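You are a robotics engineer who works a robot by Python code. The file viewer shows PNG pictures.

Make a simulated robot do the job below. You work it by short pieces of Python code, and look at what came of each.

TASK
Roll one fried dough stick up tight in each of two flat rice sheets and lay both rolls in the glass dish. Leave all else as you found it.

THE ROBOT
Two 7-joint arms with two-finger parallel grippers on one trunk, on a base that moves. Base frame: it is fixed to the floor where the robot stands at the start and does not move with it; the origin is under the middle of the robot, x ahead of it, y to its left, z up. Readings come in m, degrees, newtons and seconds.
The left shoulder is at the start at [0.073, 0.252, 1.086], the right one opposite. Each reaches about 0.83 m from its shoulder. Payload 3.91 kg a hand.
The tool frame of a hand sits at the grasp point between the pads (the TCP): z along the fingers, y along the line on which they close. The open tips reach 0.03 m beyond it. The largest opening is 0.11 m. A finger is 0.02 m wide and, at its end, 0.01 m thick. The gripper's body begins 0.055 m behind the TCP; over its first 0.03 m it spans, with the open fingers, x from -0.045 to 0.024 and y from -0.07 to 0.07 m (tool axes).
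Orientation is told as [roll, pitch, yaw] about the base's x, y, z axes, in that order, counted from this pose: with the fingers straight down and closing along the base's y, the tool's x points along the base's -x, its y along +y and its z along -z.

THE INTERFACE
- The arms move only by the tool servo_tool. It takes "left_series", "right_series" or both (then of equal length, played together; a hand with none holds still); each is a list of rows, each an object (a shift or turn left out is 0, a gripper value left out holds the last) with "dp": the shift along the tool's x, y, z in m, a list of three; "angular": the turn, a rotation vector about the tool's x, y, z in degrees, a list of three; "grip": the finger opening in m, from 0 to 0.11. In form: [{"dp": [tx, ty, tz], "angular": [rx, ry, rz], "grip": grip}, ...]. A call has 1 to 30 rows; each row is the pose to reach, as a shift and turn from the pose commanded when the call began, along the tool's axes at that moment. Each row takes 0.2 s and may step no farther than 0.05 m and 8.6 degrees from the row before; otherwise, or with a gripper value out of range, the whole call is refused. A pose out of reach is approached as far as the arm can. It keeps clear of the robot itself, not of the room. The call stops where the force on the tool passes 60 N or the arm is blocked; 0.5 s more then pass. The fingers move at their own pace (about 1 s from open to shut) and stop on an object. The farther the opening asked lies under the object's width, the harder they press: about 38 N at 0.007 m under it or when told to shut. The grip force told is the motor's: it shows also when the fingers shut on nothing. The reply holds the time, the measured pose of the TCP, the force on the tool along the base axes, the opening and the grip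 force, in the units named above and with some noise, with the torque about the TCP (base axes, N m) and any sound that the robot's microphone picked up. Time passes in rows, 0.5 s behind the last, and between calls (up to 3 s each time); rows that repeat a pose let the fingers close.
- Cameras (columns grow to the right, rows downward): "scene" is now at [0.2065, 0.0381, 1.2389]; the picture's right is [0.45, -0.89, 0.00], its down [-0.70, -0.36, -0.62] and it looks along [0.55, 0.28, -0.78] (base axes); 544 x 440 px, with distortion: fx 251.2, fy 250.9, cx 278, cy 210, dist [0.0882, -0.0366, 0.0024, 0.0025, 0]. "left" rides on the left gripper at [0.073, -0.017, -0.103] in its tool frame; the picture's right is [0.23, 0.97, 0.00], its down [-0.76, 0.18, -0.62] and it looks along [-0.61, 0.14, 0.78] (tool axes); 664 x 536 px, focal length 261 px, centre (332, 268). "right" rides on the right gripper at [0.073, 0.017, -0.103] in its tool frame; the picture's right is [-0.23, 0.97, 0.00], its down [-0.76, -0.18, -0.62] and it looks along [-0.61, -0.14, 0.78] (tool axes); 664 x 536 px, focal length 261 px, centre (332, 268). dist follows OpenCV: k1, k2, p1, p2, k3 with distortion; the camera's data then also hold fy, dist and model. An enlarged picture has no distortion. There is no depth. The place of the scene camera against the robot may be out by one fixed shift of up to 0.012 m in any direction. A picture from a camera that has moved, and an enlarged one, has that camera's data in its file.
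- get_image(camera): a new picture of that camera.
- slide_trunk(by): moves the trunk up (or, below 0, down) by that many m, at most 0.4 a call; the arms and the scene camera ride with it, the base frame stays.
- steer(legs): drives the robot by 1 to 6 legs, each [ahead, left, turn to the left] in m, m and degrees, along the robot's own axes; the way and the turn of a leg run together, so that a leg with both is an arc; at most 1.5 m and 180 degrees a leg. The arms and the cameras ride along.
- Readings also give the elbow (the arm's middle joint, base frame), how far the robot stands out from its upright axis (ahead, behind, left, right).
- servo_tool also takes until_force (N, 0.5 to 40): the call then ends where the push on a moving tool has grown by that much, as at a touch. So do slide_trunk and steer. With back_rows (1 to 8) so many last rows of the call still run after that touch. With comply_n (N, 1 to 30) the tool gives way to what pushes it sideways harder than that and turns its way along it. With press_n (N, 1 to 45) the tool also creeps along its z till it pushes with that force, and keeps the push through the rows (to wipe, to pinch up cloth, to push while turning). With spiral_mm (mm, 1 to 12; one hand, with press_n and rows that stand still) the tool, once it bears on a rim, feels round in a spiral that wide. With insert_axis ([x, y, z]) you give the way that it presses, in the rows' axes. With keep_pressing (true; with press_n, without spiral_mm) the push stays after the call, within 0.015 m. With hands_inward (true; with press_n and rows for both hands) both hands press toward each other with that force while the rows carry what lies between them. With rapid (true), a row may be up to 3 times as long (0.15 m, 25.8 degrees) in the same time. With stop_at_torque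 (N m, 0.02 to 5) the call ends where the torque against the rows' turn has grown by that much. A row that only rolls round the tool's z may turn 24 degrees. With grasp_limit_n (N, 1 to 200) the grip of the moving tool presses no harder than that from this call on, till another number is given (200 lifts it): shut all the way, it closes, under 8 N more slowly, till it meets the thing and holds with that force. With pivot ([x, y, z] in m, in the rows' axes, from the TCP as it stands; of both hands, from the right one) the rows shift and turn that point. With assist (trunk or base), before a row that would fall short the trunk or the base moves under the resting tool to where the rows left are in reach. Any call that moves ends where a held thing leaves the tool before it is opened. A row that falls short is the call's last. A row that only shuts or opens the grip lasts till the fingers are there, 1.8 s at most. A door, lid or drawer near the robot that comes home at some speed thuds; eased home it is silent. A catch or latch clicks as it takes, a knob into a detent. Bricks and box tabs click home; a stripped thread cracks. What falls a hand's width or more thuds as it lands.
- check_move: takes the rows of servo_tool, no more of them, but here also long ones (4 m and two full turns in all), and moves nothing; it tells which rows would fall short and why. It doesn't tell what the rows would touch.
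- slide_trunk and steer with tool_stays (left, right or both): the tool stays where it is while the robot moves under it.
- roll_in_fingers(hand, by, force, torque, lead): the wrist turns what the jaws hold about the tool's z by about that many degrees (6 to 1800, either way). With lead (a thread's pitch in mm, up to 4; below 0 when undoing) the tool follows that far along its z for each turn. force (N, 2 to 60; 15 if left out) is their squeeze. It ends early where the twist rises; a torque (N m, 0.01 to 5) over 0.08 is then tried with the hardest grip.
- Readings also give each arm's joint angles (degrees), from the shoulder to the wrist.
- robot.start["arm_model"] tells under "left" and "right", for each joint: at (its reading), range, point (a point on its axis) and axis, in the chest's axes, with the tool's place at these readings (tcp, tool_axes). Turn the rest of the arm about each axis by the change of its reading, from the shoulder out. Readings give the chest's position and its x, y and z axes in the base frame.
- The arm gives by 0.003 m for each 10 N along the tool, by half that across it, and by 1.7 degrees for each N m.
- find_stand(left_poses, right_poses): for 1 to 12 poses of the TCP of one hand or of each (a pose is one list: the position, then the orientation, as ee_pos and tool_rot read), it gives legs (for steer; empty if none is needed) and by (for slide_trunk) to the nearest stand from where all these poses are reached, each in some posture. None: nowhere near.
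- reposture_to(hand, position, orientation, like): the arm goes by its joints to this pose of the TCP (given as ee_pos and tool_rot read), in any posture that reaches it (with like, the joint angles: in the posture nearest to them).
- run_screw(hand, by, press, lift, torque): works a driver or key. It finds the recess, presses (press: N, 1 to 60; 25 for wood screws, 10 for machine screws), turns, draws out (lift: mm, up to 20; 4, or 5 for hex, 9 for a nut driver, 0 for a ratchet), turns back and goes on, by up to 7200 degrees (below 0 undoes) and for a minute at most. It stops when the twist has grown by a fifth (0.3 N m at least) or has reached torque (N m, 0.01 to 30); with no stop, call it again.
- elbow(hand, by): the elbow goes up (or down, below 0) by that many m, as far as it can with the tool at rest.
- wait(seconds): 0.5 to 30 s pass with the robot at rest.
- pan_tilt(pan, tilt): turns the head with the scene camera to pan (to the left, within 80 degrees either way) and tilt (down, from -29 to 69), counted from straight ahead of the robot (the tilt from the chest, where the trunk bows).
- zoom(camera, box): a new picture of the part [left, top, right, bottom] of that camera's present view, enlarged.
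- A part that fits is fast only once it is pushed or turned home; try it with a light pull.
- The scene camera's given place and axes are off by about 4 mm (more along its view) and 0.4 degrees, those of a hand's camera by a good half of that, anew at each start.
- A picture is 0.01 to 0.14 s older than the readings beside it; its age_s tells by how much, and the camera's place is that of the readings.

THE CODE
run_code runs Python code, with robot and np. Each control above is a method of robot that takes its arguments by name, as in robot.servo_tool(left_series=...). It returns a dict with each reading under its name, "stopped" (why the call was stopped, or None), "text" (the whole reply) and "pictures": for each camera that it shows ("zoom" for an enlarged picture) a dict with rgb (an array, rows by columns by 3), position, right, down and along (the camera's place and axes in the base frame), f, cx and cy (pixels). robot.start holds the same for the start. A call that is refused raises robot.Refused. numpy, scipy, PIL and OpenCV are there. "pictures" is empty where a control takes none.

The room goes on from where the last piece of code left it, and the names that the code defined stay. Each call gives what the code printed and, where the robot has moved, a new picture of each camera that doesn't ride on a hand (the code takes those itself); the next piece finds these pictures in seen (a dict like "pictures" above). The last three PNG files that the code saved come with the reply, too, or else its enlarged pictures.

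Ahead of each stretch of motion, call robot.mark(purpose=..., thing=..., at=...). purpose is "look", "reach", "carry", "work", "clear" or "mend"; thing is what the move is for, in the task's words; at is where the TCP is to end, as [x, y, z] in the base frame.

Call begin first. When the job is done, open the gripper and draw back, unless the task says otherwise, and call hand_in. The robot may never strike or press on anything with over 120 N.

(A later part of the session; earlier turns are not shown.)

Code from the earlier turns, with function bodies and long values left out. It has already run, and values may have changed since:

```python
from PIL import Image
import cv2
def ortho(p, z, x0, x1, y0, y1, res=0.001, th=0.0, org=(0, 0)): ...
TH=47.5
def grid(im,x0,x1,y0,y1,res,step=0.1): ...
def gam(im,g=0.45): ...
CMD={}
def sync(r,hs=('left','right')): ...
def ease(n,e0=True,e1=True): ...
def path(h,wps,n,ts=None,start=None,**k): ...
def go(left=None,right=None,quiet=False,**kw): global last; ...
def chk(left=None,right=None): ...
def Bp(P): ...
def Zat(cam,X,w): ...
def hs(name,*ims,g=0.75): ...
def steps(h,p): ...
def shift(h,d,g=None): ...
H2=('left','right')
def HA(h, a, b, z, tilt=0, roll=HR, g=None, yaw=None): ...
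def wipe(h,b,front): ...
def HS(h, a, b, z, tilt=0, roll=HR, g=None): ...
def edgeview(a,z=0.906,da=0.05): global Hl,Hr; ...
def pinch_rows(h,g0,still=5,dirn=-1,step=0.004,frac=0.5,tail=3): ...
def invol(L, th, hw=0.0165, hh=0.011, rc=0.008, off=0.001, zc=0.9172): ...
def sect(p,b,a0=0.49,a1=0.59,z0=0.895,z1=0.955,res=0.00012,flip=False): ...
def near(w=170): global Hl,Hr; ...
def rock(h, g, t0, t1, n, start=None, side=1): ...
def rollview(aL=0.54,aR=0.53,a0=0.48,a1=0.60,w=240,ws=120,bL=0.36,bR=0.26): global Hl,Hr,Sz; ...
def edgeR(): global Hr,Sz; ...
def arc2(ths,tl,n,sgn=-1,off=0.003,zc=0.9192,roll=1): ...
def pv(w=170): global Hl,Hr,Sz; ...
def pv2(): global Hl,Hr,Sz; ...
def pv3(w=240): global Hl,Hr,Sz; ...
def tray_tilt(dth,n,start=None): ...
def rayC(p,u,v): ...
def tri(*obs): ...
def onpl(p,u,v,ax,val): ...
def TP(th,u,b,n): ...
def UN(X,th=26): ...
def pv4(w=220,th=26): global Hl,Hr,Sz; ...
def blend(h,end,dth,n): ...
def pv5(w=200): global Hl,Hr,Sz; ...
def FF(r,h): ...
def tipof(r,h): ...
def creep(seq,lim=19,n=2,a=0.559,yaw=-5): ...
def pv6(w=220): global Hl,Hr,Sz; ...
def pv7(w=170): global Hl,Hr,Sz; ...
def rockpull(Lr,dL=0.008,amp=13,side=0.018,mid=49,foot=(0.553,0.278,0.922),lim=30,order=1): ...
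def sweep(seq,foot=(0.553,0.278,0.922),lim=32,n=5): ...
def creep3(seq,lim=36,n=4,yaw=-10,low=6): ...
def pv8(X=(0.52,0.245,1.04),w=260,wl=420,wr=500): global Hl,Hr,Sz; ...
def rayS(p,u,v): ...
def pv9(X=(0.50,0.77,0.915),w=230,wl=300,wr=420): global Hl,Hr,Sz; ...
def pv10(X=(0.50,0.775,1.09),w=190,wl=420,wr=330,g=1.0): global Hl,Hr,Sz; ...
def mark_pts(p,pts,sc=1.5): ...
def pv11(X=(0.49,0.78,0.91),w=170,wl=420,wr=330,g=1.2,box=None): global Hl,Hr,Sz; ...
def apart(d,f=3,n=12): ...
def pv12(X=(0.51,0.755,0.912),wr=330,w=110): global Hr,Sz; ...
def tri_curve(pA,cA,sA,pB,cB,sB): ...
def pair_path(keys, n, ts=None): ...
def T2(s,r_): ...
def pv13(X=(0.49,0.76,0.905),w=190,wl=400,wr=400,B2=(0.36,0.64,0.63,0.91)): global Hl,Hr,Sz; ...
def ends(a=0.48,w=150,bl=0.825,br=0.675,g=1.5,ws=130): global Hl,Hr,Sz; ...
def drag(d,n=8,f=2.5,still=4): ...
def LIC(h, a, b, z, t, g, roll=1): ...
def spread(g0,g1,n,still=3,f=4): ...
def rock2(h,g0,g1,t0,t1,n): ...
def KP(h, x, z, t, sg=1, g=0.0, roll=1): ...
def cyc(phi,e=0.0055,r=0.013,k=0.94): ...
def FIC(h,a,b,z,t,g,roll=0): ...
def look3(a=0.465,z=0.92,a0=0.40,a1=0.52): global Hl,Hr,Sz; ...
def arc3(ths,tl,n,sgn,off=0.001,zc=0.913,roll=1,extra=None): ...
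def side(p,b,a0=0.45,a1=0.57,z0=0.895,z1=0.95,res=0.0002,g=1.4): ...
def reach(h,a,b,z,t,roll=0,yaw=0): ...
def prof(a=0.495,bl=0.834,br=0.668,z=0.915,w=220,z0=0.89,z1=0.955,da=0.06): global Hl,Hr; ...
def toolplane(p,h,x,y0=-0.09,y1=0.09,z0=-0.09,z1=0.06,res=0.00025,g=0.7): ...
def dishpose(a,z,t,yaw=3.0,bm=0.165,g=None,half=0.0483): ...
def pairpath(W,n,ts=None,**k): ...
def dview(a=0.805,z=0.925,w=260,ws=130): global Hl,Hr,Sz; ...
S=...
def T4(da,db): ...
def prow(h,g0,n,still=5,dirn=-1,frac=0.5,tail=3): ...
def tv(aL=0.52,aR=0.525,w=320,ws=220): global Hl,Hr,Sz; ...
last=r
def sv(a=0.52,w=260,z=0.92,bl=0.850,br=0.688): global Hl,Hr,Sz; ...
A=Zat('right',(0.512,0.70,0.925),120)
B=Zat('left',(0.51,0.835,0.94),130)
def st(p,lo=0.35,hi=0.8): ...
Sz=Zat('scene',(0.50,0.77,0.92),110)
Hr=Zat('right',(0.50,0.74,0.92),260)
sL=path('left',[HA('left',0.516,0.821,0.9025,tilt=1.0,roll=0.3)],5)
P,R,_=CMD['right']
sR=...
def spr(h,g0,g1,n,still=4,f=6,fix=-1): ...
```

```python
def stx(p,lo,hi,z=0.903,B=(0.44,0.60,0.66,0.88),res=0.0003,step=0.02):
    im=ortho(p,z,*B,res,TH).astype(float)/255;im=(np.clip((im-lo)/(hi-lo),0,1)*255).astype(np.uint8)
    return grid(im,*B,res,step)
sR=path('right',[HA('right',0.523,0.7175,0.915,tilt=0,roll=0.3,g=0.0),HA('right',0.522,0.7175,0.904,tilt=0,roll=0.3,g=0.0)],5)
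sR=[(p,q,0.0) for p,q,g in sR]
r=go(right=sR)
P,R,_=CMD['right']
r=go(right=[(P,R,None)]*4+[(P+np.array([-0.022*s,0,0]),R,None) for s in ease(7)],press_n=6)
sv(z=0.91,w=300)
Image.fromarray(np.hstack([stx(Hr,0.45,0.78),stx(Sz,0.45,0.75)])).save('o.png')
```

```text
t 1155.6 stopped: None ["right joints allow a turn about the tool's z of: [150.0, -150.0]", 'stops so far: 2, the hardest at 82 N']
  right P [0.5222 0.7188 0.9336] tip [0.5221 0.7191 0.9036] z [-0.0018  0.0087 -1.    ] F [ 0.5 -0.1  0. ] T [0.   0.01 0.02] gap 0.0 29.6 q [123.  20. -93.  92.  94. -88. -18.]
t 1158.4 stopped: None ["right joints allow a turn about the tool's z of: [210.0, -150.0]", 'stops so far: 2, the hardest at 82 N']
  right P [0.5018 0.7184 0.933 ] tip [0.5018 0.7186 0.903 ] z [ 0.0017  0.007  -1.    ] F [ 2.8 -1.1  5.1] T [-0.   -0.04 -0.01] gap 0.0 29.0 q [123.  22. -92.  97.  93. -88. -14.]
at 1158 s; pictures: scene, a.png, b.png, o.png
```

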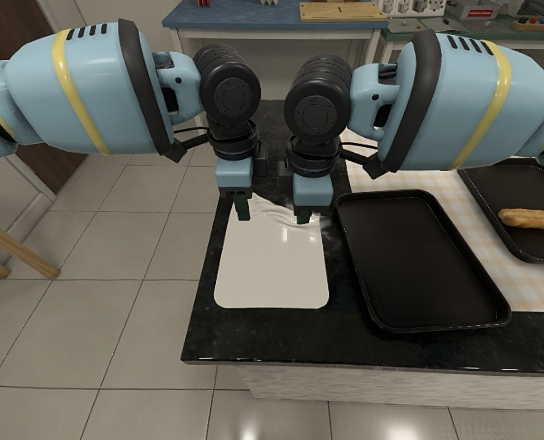

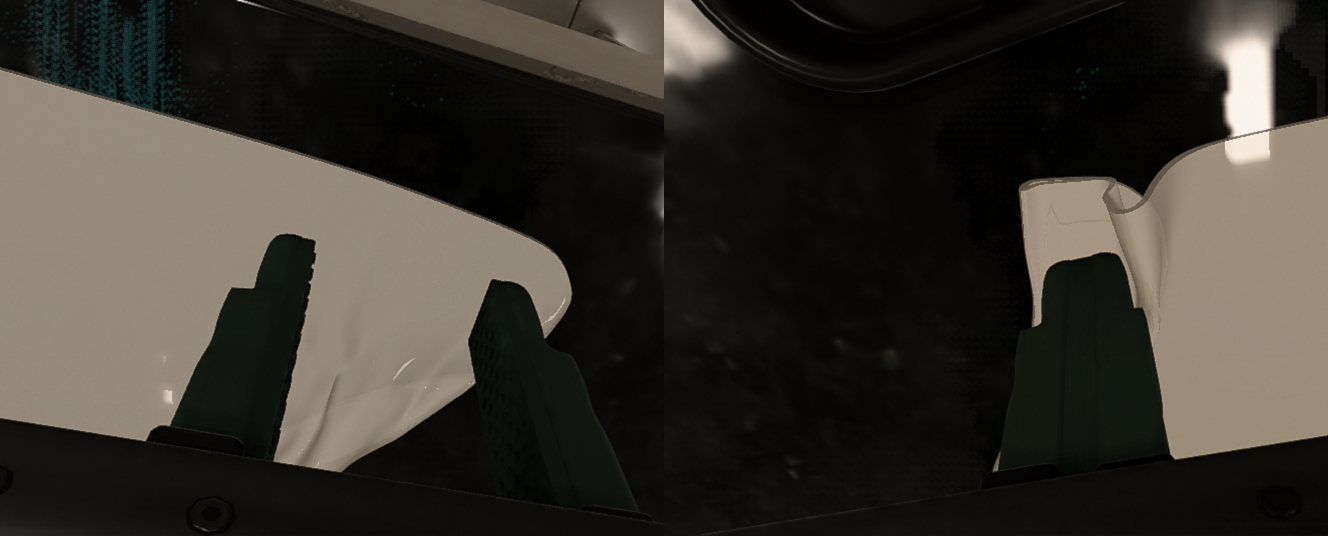

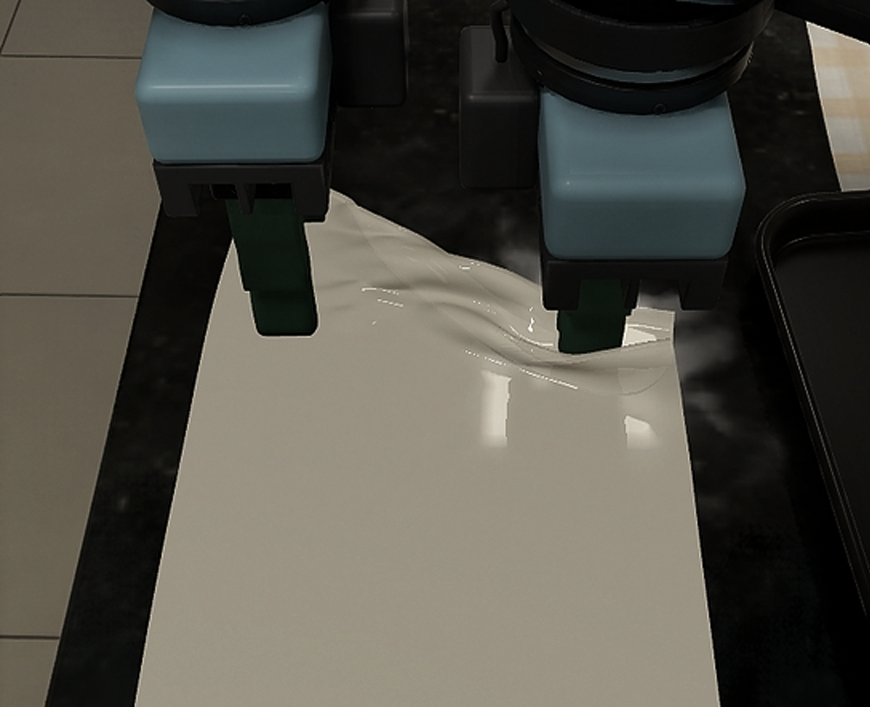

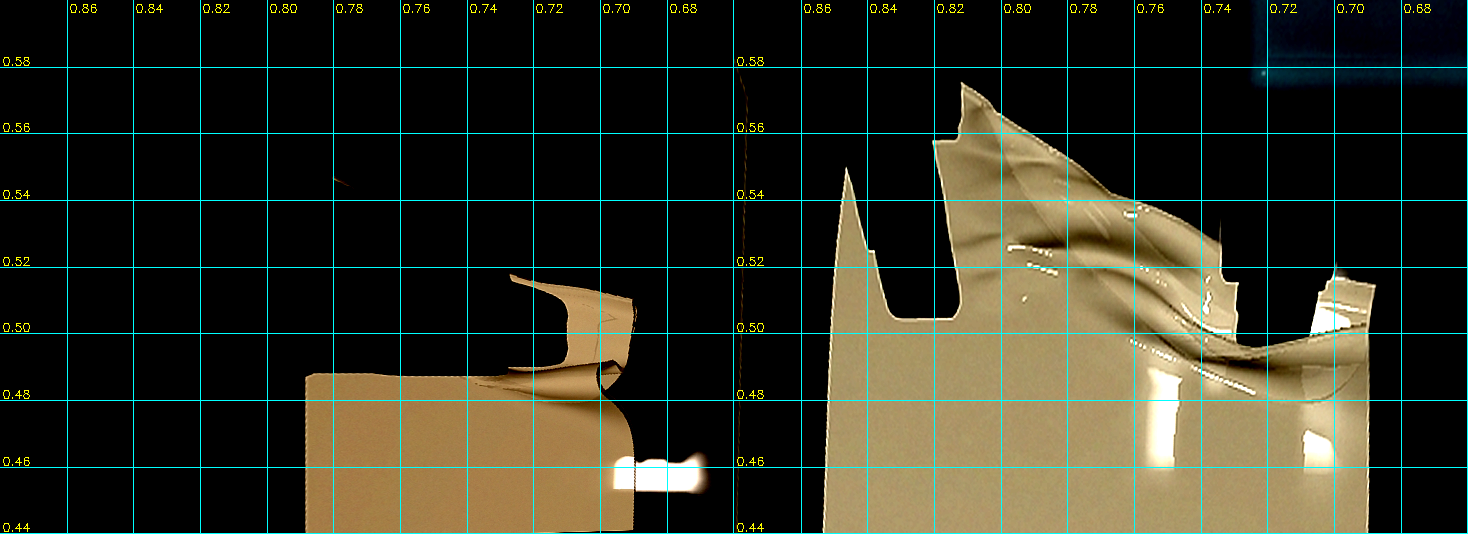

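```python
robot.mark(purpose='work',thing='smooth the second rice sheet',at=Bp([0.59,0.77,0.933]))
sync(last);PL_,RL,_=CMD['left'];PR,RR,_=CMD['right']
n=18;e=ease(n);dR=0.022+0.062
sR=[(PR+np.array([dR*s,-0.002*s,0]),RR,None) for s in e]
sL=[(PL_+np.array([max(0,dR*s-0.022),0.002*s,0]),RL,None) for s in e]
r=go(left=sL,right=sR,press_n=5)
pv13(X=(0.53,0.765,0.905),w=200,wl=420,wr=420,B2=(0.38,0.66,0.63,0.91))
```

```text
t 1162.4 stopped: None ["left joints allow a turn about the tool's z of: [130.0, -210.0]", "right joints allow a turn about the tool's z of: [200.0, -140.0]", 'stops so far: 2, the hardest at 82 N']
  left P [0.5957 0.8249 0.9319] tip [0.5953 0.8246 0.9019] z [-0.014  -0.0087 -0.9999] F [-1.7 -0.6  4.7] T [-0.04 -0.1   0.01] gap 0.0429 0.1 q [123.  12. -94.  70.  96. -88. -33.]
  right P [0.5826 0.7167 0.9335] tip [0.5825 0.7168 0.9035] z [-0.0035  0.0035 -1.    ] F [-2.4  0.7  4.1] T [-0.01  0.02 -0.02] gap 0.0 29.5 q [121.  15. -91.  75.  93. -90. -30.]
at 1162 s; pictures: scene, a.png, b.png, o.png
```

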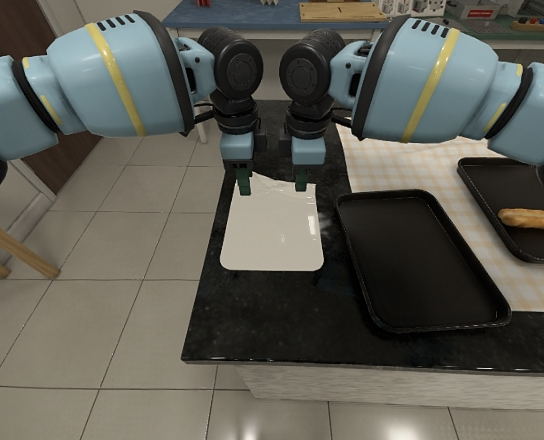

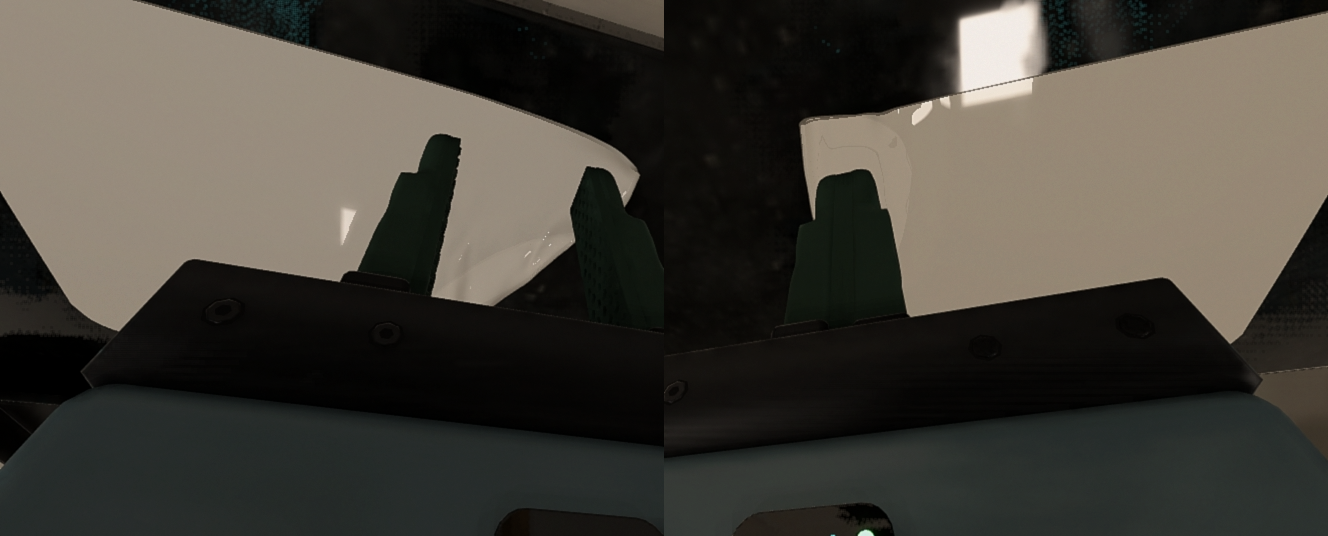

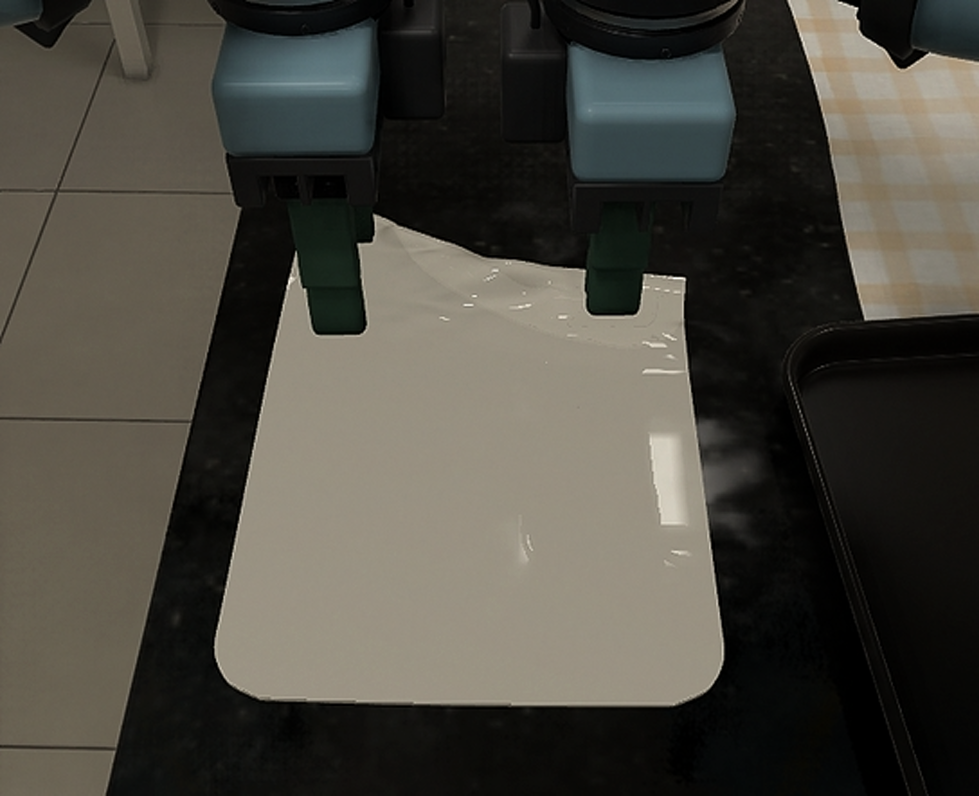

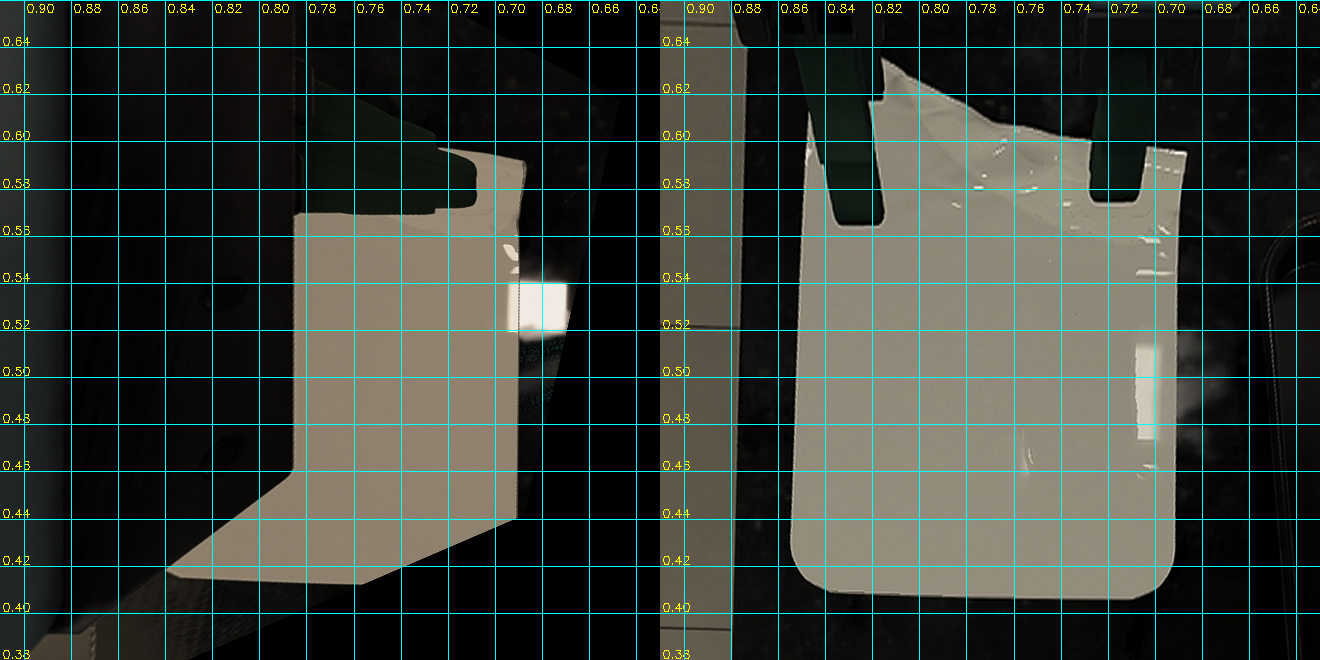

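```python
YAW=-1.2
robot.mark(purpose='reach',thing='second fried dough stick',at=Bp([0.488,0.332,0.945]))
sL=path('left',[HA('left',0.595,0.825,0.92,tilt=0,roll=0.5,g=0.043),HA('left',0.55,0.86,0.965,tilt=0,roll=2,g=0.03),HA('left',0.45,0.895,0.975,tilt=0,roll=3,g=0.024)],18)
sR=path('right',[HA('right',0.582,0.716,0.92,tilt=0,roll=0.3,g=0.0),HA('right',0.565,0.66,0.975,tilt=0,roll=0,g=0.015),HA('right',0.50,0.42,0.985,tilt=0,roll=0,g=0.045),HA('right',0.488,0.332,0.95,tilt=0,roll=0,yaw=-1,g=0.048)],18)
print(steps('right',sR));chk(left=sL,right=sR)
r=go(left=sL,right=sR)
Hr=Zat('right',(0.49,0.33,0.915),420);hs('a.png',Hr)
B2=(0.43,0.55,0.23,0.43);res=0.0003
Image.fromarray(grid(gam(ortho(Hr,0.917,*B2,res,TH),0.9),*B2,res,0.01)).save('o.png')
Sz=Zat('scene',(0.52,0.77,0.905),190)
Image.fromarray(stx(Sz,0.2,0.75,z=0.902,B=(0.39,0.66,0.66,0.88),res=0.00035)).save('b.png')
```

```text
(np.float64(0.035904806295460806), np.float64(0.9117785612032993))
every row is in reach
t 1166.5 stopped: None ["left joints allow a turn about the tool's z of: [160.0, -190.0]", "right joints allow a turn about the tool's z of: [230.0, -110.0]", 'stops so far: 2, the hardest at 82 N']
  left P [0.4542 0.8962 1.0044] tip [0.454  0.8948 0.9744] z [-0.0079 -0.047  -0.9989] F [-0.3  0.2  0.3] T [-0.03  0.02 -0.01] gap 0.025 0.0 q [131.  36. -90. 113. 103. -91. -14.]
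  right P [0.489  0.3317 0.9757] tip [0.489  0.3317 0.9457] z [ 0.0017 -0.     -1.    ] F [ 0.3 -0.6  0. ] T [-0.02 -0.06 -0.05] gap 0.0475 0.1 q [126.  72. -89. 100.  93. -97. -60.]
at 1166 s; pictures: scene, a.png, o.png, b.png
```

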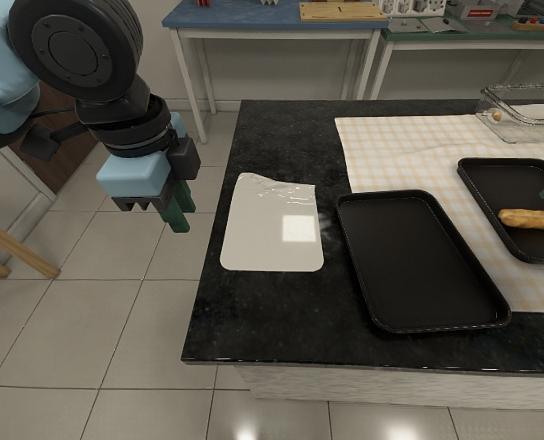

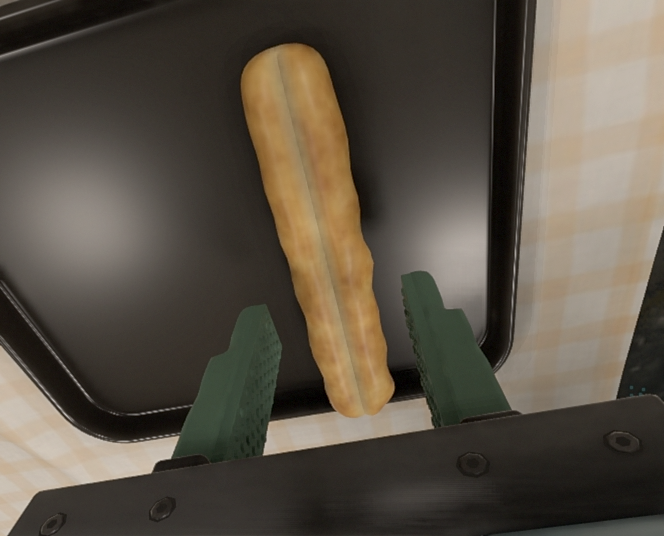

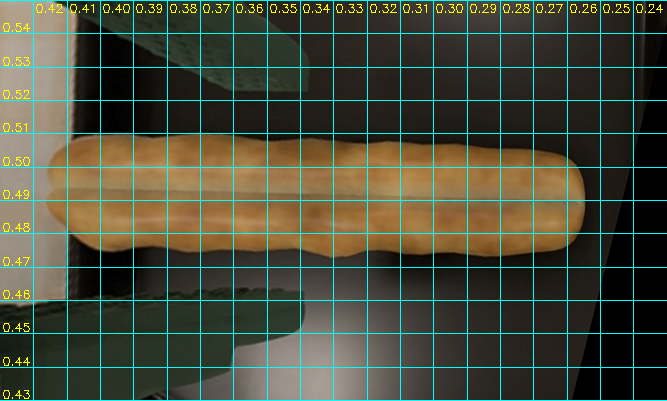

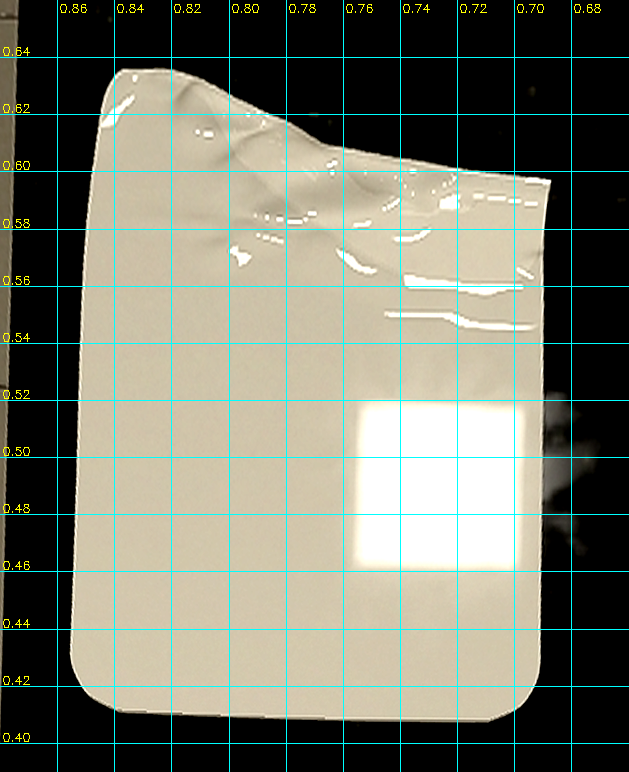

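```python
sR=path('right',[HA('right',0.4912,0.331,0.925,tilt=0,roll=0,yaw=-1),HA('right',0.4912,0.331,0.9135,tilt=0,roll=0,yaw=-1)],5)
r=go(right=sR)
P,R,_=CMD['right']
r=go(right=[(P,R,0.0)],grasp_limit_n=5)
assert 0.025<r['right_finger_gap']<0.036
robot.mark(purpose='carry',thing='second fried dough stick onto the rice sheet',at=Bp([0.481,0.773,0.938]))
sR=path('right',[HA('right',0.491,0.333,0.945,tilt=0,roll=0,yaw=-1),HA('right',0.488,0.45,0.975,tilt=0,roll=0,yaw=-1),HA('right',0.483,0.70,0.97,tilt=0,roll=0),HA('right',0.481,0.771,0.935,tilt=0,roll=0),HA('right',0.481,0.773,0.921,tilt=0,roll=0)],22)
print(steps('right',sR));chk(right=sR)
r=go(right=sR)
Hl=Zat('left',(0.48,0.79,0.915),260);Hr=Zat('right',(0.48,0.75,0.915),420);hs('a.png',Hl,Hr,g=1.1)
Sz=Zat('scene',(0.48,0.77,0.91),170);hs('b.png',cv2.resize(Sz['rgb'],None,fx=1.6,fy=1.6,interpolation=cv2.INTER_CUBIC),g=1.1)
```

```text
t 1167.7 stopped: None ["right joints allow a turn about the tool's z of: [230.0, -110.0]", 'stops so far: 2, the hardest at 82 N']
  right P [0.4928 0.3321 0.941 ] tip [0.4929 0.3321 0.911 ] z [ 0.0017 -0.     -1.    ] F [-0.2 -0.3 -0.4] T [ 0.01  0.01 -0.01] gap 0.0475 0.1 q [122.  72. -90. 100.  91. -92. -61.]
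t 1168.9 stopped: None ["right joints allow a turn about the tool's z of: [230.0, -110.0]", 'stops so far: 2, the hardest at 82 N']
  right P [0.4928 0.3322 0.9412] tip [0.4929 0.3322 0.9112] z [ 0.0017 -0.     -1.    ] F [ 0.2 -0.1  0.4] T [-0.   -0.03 -0.02] gap 0.0338 2.4 q [122.  72. -90. 100.  91. -92. -61.]
(np.float64(0.0389018723045437), np.float64(0.03703487954725286))
every row is in reach
t 1173.6 stopped: None ["right joints allow a turn about the tool's z of: [180.0, -160.0]", 'stops so far: 2, the hardest at 82 N']
  right P [0.4838 0.7719 0.9476] tip [0.4839 0.7718 0.9176] z [ 0.0017 -0.0018 -1.    ] F [-0.3  0.2 -0.4] T [0.   0.   0.02] gap 0.0304 4.2 q [123.  13. -90.  94.  94. -90.  -8.]
at 1174 s; pictures: scene, a.png, b.png
```

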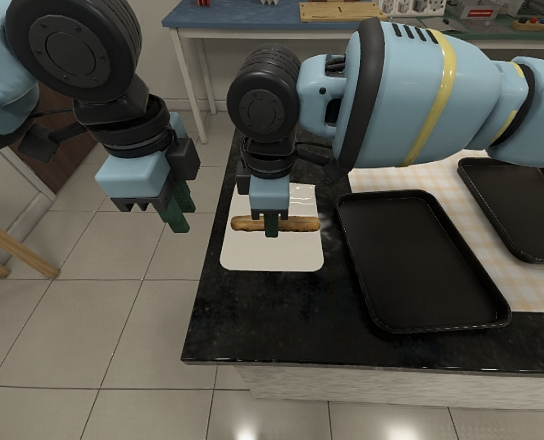

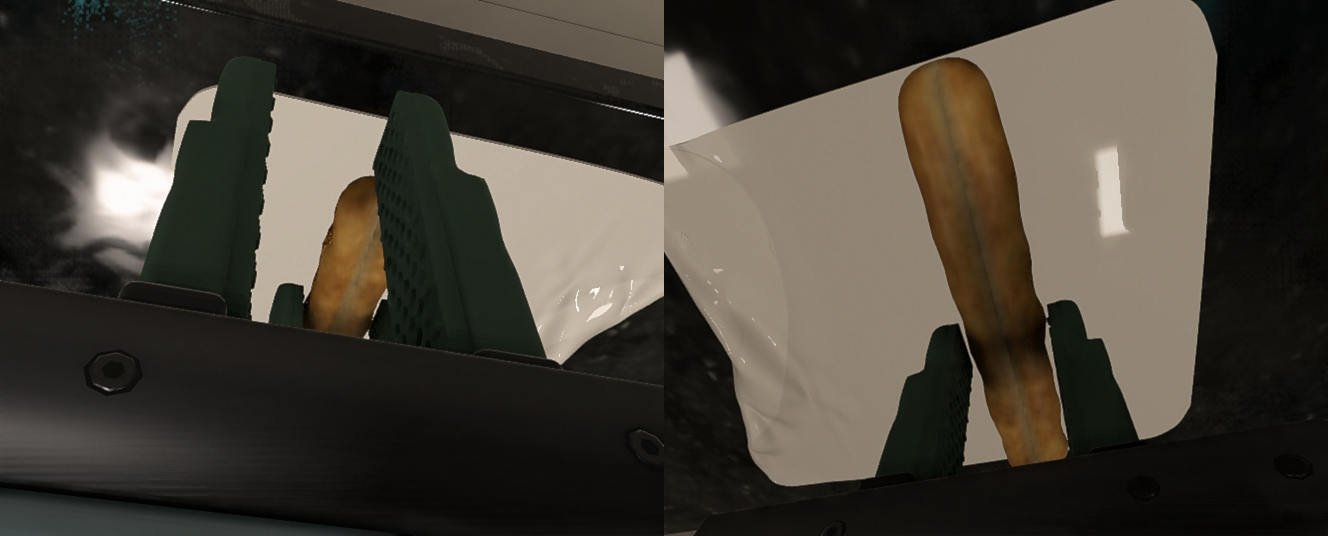

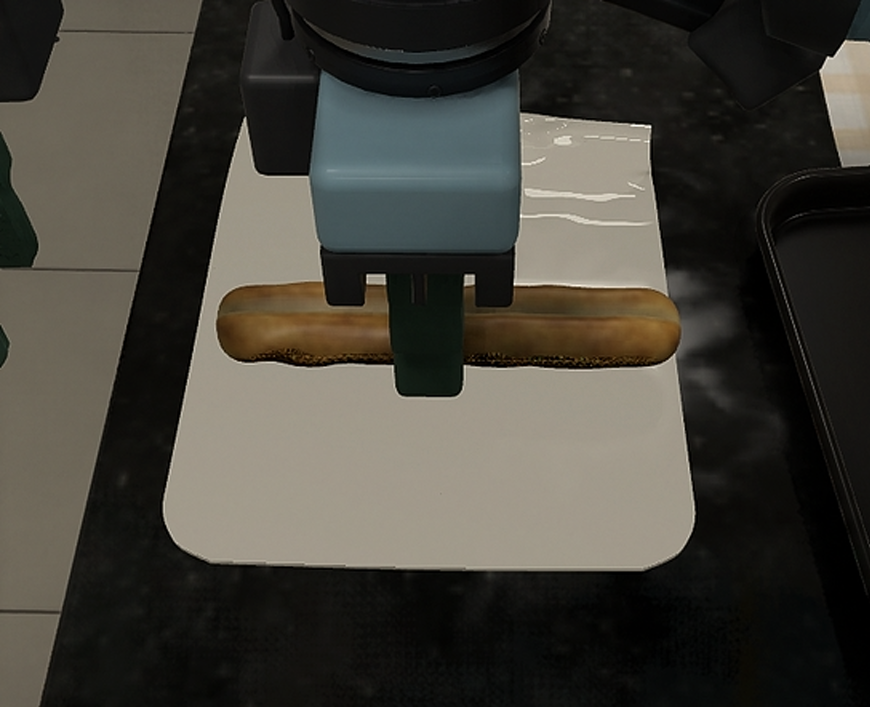

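```python
sR=[shift('right',[-0.0015*min(1,i/2),0.0045*min(1,i/2),-d]) for i,d in zip(range(1,10),(0.002,0.004,0.006,0.0075,0.0085,0.0095,0.0105,0.0115,0.0125))]
r=go(right=sR,until_force=2)
Sz=Zat('scene',(0.48,0.77,0.91),170)
Image.fromarray(np.hstack([stx(Sz,0.0,0.75,z=z,B=(0.39,0.56,0.66,0.88),res=0.00035,step=0.01) for z in (0.902,0.9125)])).save('b.png')
```

```text
t 1175.7 stopped: stopped in row 8 (right hand): the force on the tool changed by as much as was asked; the commanded pose now lies on the row's line, as far along as the tool got ["right joints allow a turn about the tool's z of: [180.0, -160.0]", 'stops so far: 2, the hardest at 82 N', "stopped in row 8 (right hand): the force on the tool changed by as much as was asked; the commanded pose now lies on the row's line, as far along as the tool got"]
  right P [0.4814 0.7769 0.9394] tip [0.4814 0.7769 0.9094] z [ 0.0017 -0.0018 -1.    ] F [-0.9 -1.1  1.1] T [ 0.01  0.05 -0.02] gap 0.0304 4.5 q [123.  13. -92.  94.  94. -89.  -7.]
at 1176 s; pictures: scene, b.png
```

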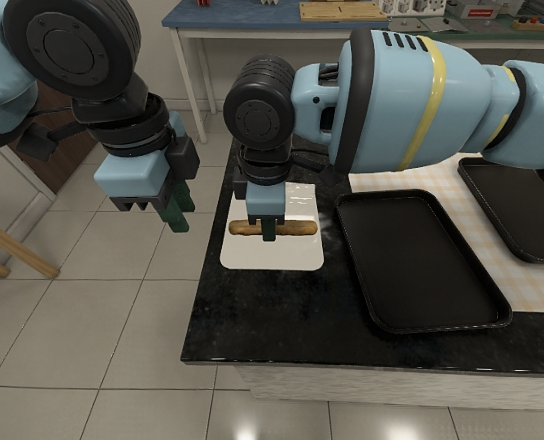

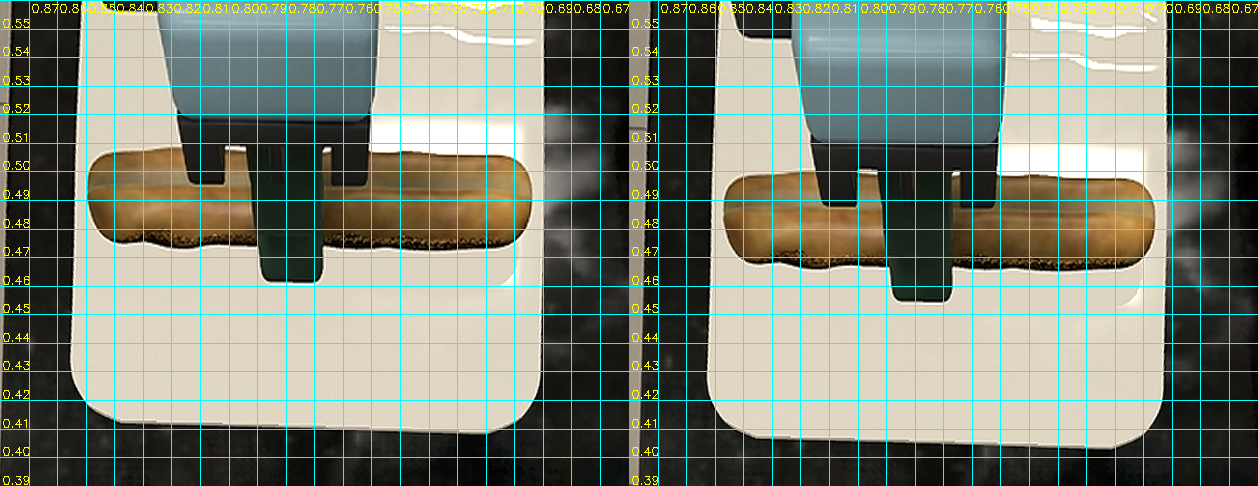

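```python
YAW=-1.5
robot.mark(purpose='reach',thing='near edge of the second rice sheet',at=Bp([0.417,0.772,0.932]))
P,R,_=CMD['right']
op=[(P,R,0.036),(P,R,0.041),(P+np.array([0,0,0.003]),R,0.041)]
pth=path('right',[HA('right',0.481,0.775,0.932,tilt=0,roll=0,g=0.041),HA('right',0.455,0.745,0.943,tilt=-1,roll=0.5,g=0.036),LIC('right',0.407,0.721,0.925,-3.3,0.021),LIC('right',0.4050,0.720,0.9085,-3.3,0.021)],12,start=op[-1])
sR=op+[(p,q,(0.021 if i>=6 else None)) for i,(p,q,g) in enumerate(pth)]
sL=[(CMD['left'][0],CMD['left'][1],0.030)]*5+[(p,q,0.021) for p,q,g in path('left',[LIC('left',0.415,0.85,0.94,-2,0.021,roll=1.5),LIC('left',0.4085,0.824,0.9085,-3.3,0.021)],10)]
print(min(a[0][1]-b[0][1] for a,b in zip(sL,sR)));chk(left=sL,right=sR)
r=go(left=sL,right=sR)
def ev(a=0.42,w=260,bl=0.824,br=0.72,z=0.9013):
    global Hl,Hr
    Hl=Zat('left',(a,bl,0.905),w);Hr=Zat('right',(a,br,0.905),w);hs('a.png',Hl,Hr,g=0.9)
    Bl=(a-0.04,a+0.04,bl-0.035,bl+0.04);Br=(a-0.04,a+0.04,br-0.04,br+0.035);res=0.00015
    Image.fromarray(np.hstack([grid(gam(ortho(p,z,*B,res,TH),0.6),*B,res,0.01) for p,B in ((Hl,Bl),(Hr,Br))])).save('o.png')
ev()
```

```text
0.10504678555600888
every row is in reach
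t 1179.0 stopped: None ["left joints allow a turn about the tool's z of: [170.0, -170.0]", "right joints allow a turn about the tool's z of: [150.0, -170.0]", 'stops so far: 2, the hardest at 82 N']
  left P [0.421  0.8242 0.9372] tip [0.4228 0.8236 0.9073] z [ 0.0606 -0.019  -0.998 ] F [0. 1. 0.] T [0.01 0.02 0.02] gap 0.0211 0.1 q [127.  24. -94. 117.  92. -85.   1.]
  right P [0.4124 0.7199 0.9374] tip [0.4141 0.7205 0.9075] z [ 0.0548  0.0209 -0.9983] F [-0.2 -0.2  0.2] T [0.01 0.02 0.  ] gap 0.0218 0.0 q [123.  25. -90. 118.  91. -88.   5.]
at 1179 s; pictures: scene, a.png, o.png
```

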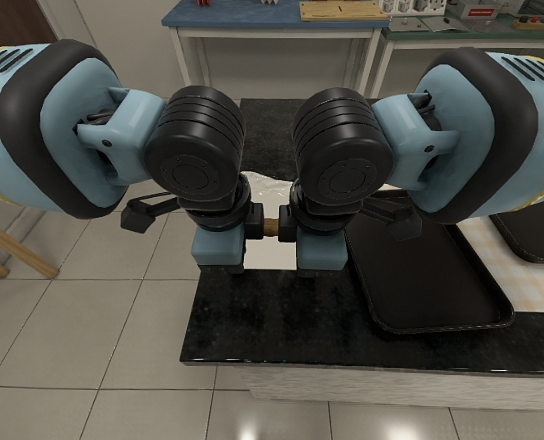

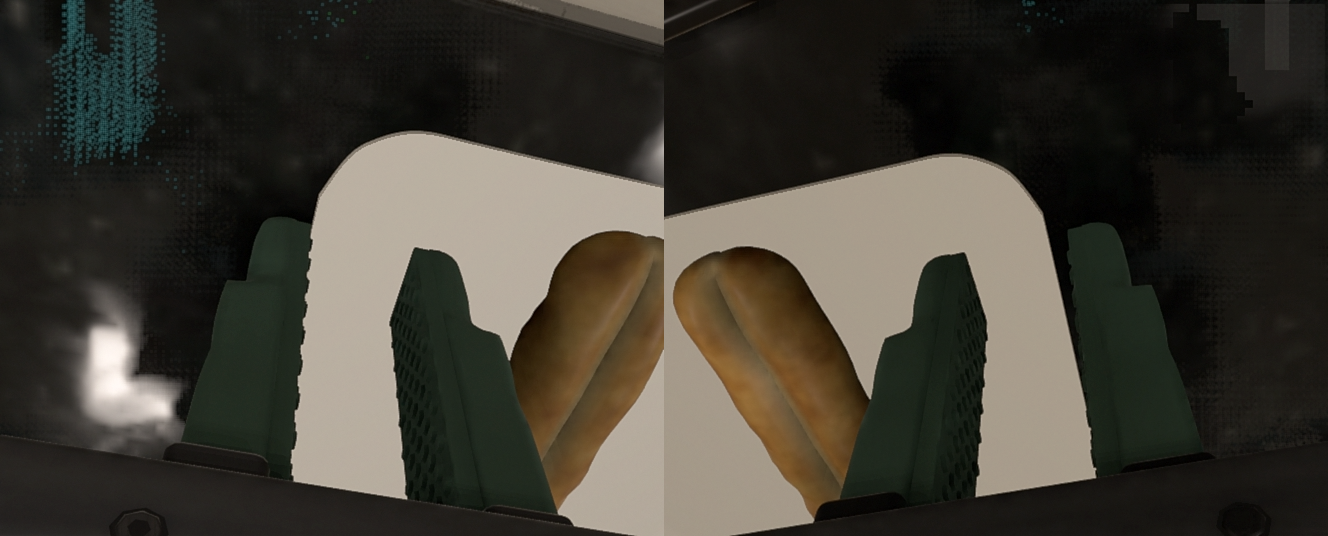

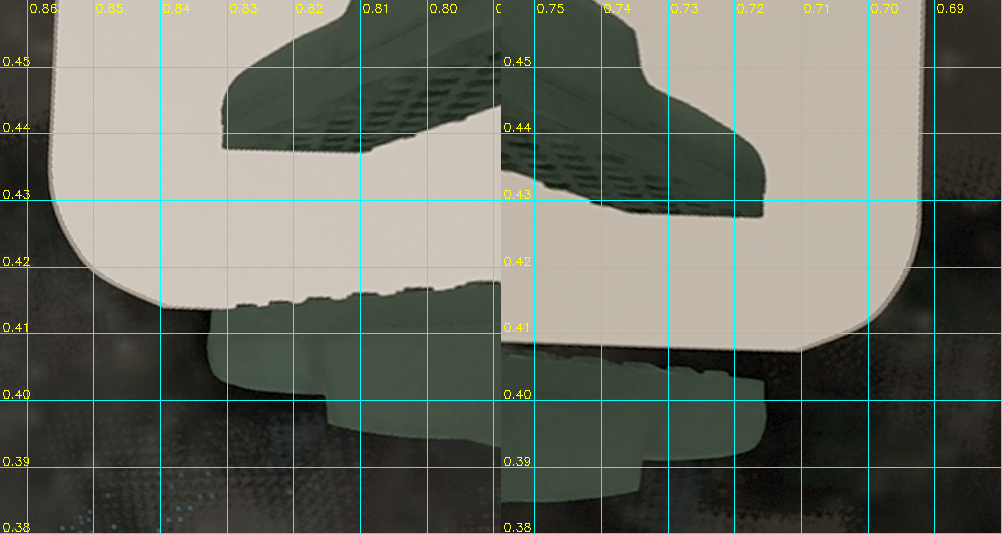

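```python
sync(r)
r=go(left=path('left',[shift('left',[-0.0035,0,-0.0045])],3),right=path('right',[shift('right',[0.0012,0,-0.0047])],3))
ev()
```

```text
t 1180.0 stopped: None ["left joints allow a turn about the tool's z of: [170.0, -170.0]", "right joints allow a turn about the tool's z of: [150.0, -170.0]", 'stops so far: 2, the hardest at 82 N']
  left P [0.4168 0.8257 0.9324] tip [0.4186 0.8251 0.9025] z [ 0.0606 -0.019  -0.998 ] F [-0.3  0.9  0.7] T [-0.02  0.01 -0.03] gap 0.0211 0.0 q [126.  25. -95. 118.  92. -85.   1.]
  right P [0.4146 0.7183 0.9348] tip [0.4162 0.7189 0.9049] z [ 0.0548  0.0209 -0.9983] F [-0.7 -0.3 -1.1] T [0. 0. 0.] gap 0.0218 0.0 q [123.  25. -91. 118.  90. -88.   5.]
at 1180 s; pictures: scene, a.png, o.png
```

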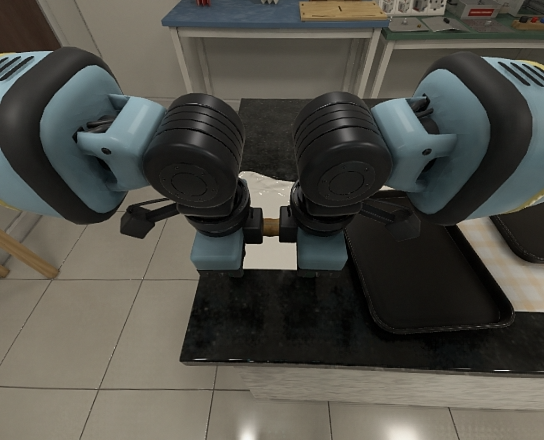

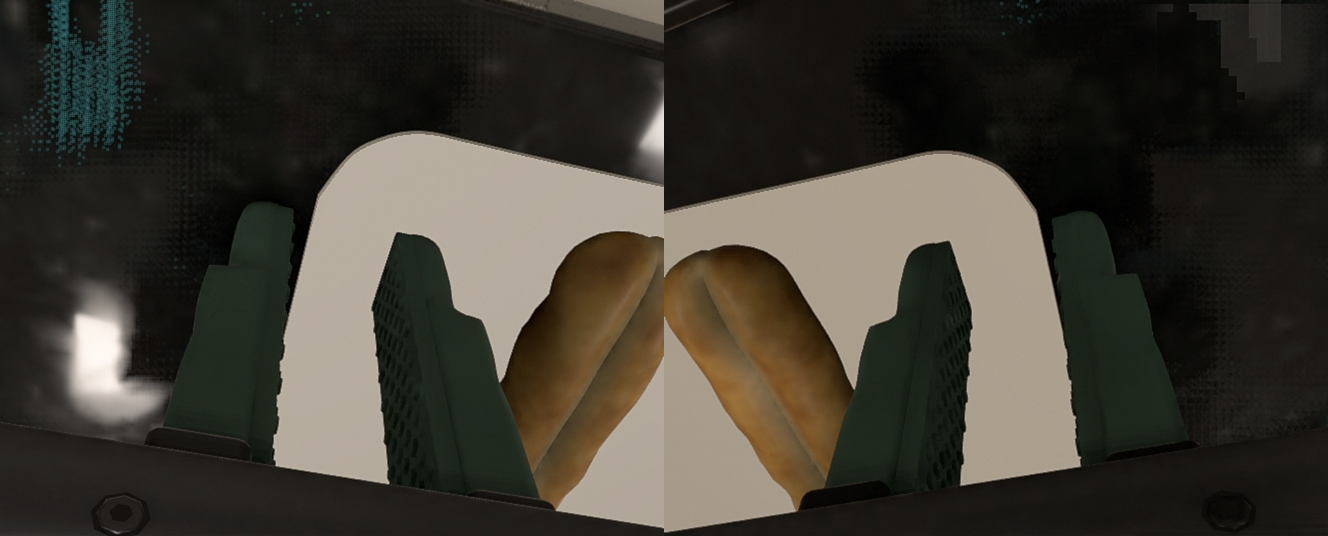

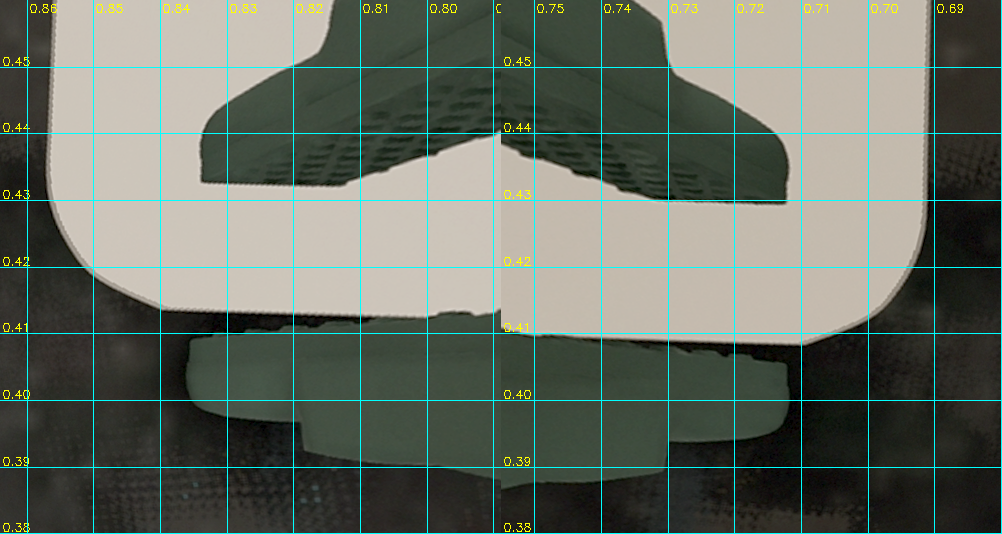

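```python
robot.mark(purpose='work',thing='pinch the near edge of the second rice sheet',at=Bp([0.422,0.772,0.932]))
r=go(left=prow('left',0.0211,6,still=4,dirn=+1,frac=0.35,tail=2),right=prow('right',0.0218,6,still=4,dirn=+1,frac=0.35,tail=2),press_n=5.5,grasp_limit_n=12)
ev(a=0.43)
```

```text
t 1182.8 stopped: None ["left joints allow a turn about the tool's z of: [170.0, -150.0]", "right joints allow a turn about the tool's z of: [150.0, -170.0]", 'stops so far: 2, the hardest at 82 N']
  left P [0.4219 0.8253 0.9314] tip [0.4237 0.8246 0.9015] z [ 0.0606 -0.0206 -0.998 ] F [0.7 0.3 4.9] T [ 0.02 -0.04  0.  ] gap 0.003 12.9 q [126.  24. -95. 117.  91. -85.   0.]
  right P [0.4209 0.7189 0.9316] tip [0.4226 0.7195 0.9017] z [ 0.0583  0.0188 -0.9981] F [ 0.8 -0.5  4.4] T [-0.03 -0.01  0.02] gap 0.0036 12.8 q [122.  25. -91. 117.  90. -88.   4.]
at 1183 s; pictures: scene, a.png, o.png
```

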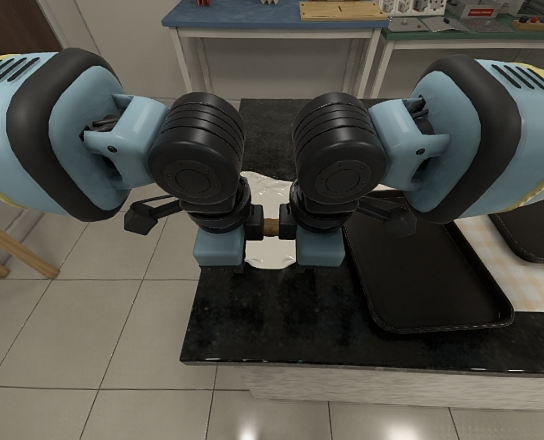

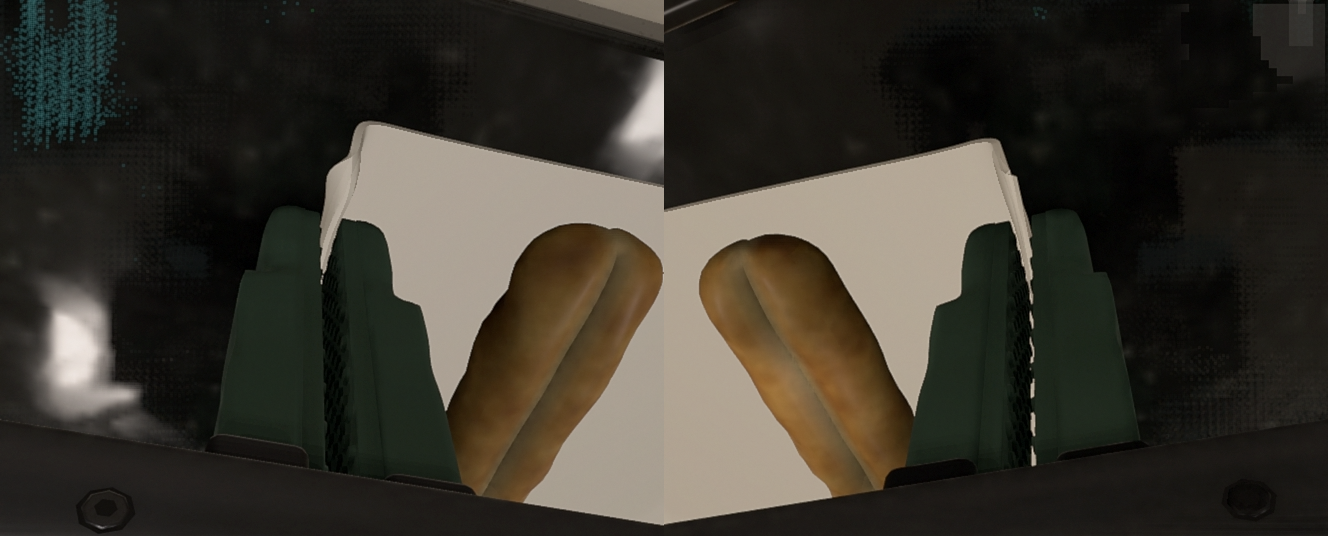

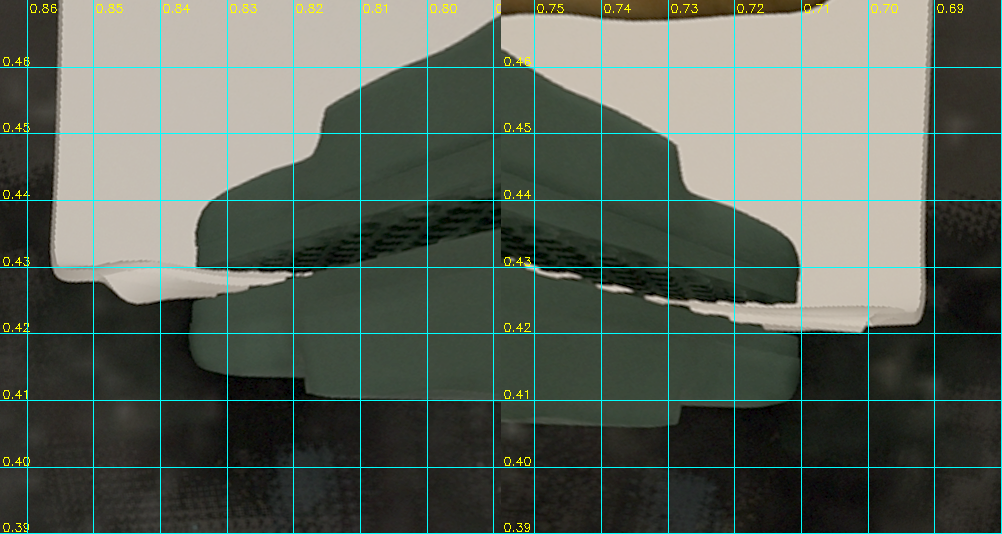

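```python
for h in H2: CMD[h]=(CMD[h][0],CMD[h][1],0.0)
C={'left':(0.4825,0.8230),'right':(0.4808,0.7180)}
LL={'left':0.0578,'right':0.0570}
arc3([25,55,85,110,135,150],[-1,5,13,20,27,30],16,-1,off=0.001,zc=0.9125)
for th in (90,110,135,150,158,170): print(th,np.round(invol(0.0575-0.0055,th,rc=0.011,off=0.001,zc=0.9125),4))
```

```text
left end [0.4891 0.8228 0.9333]
right end [0.4867 0.7178 0.9329]
(np.float64(0.013721262479855926), np.float64(3.252278239525622)) (np.float64(0.013394633373484002), np.float64(3.2728628706487304))
every row is in reach
90 [0.0175 0.9457]
110 [0.0069 0.9438]
135 [-0.0028  0.9378]
150 [-0.0063  0.9332]
158 [-0.0075  0.9307]
170 [-0.0086  0.9272]
at 1183 s; pictures: scene
```

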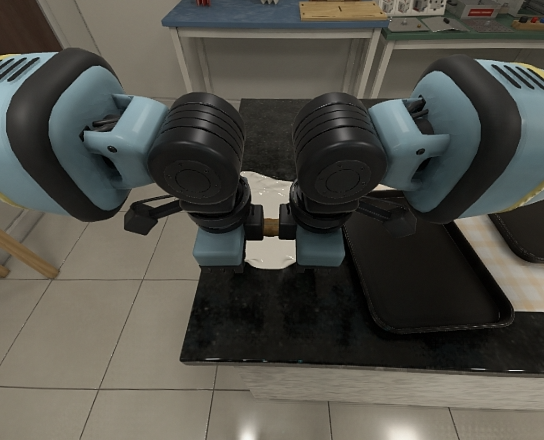

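```python
robot.mark(purpose='work',thing='roll the second rice sheet round the stick',at=Bp([0.503,0.77,0.959]))
r=go(left=S['left'],right=S['right'])
prof(a=0.482,bl=0.855,br=0.690,z=0.918,w=220)
Sz=Zat('scene',(0.48,0.77,0.91),150);hs('b.png',cv2.resize(Sz['rgb'],None,fx=1.6,fy=1.6,interpolation=cv2.INTER_CUBIC),g=1.2)
```

```text
t 1186.5 stopped: None ["left joints allow a turn about the tool's z of: [140.0, -150.0]", "right joints allow a turn about the tool's z of: [150.0, -140.0]", 'stops so far: 2, the hardest at 82 N']
  left P [0.5051 0.8224 0.9559] tip [0.49   0.8225 0.93  ] z [-0.5046  0.003  -0.8634] F [ 0.7 -1.   0.3] T [ 0.03 -0.05 -0.01] gap 0.0028 13.1 q [ 120.   11.  -91.   68.  118. -106.  -31.]
  right P [0.5017 0.717  0.9546] tip [0.4867 0.7177 0.9286] z [-0.4996  0.0228 -0.866 ] F [-0.3 -0.3  0.4] T [ 0.02 -0.04 -0.03] gap 0.0035 12.6 q [ 120.   14.  -91.   71.  118. -104.  -28.]
at 1187 s; pictures: scene, a.png, o.png, b.png
```

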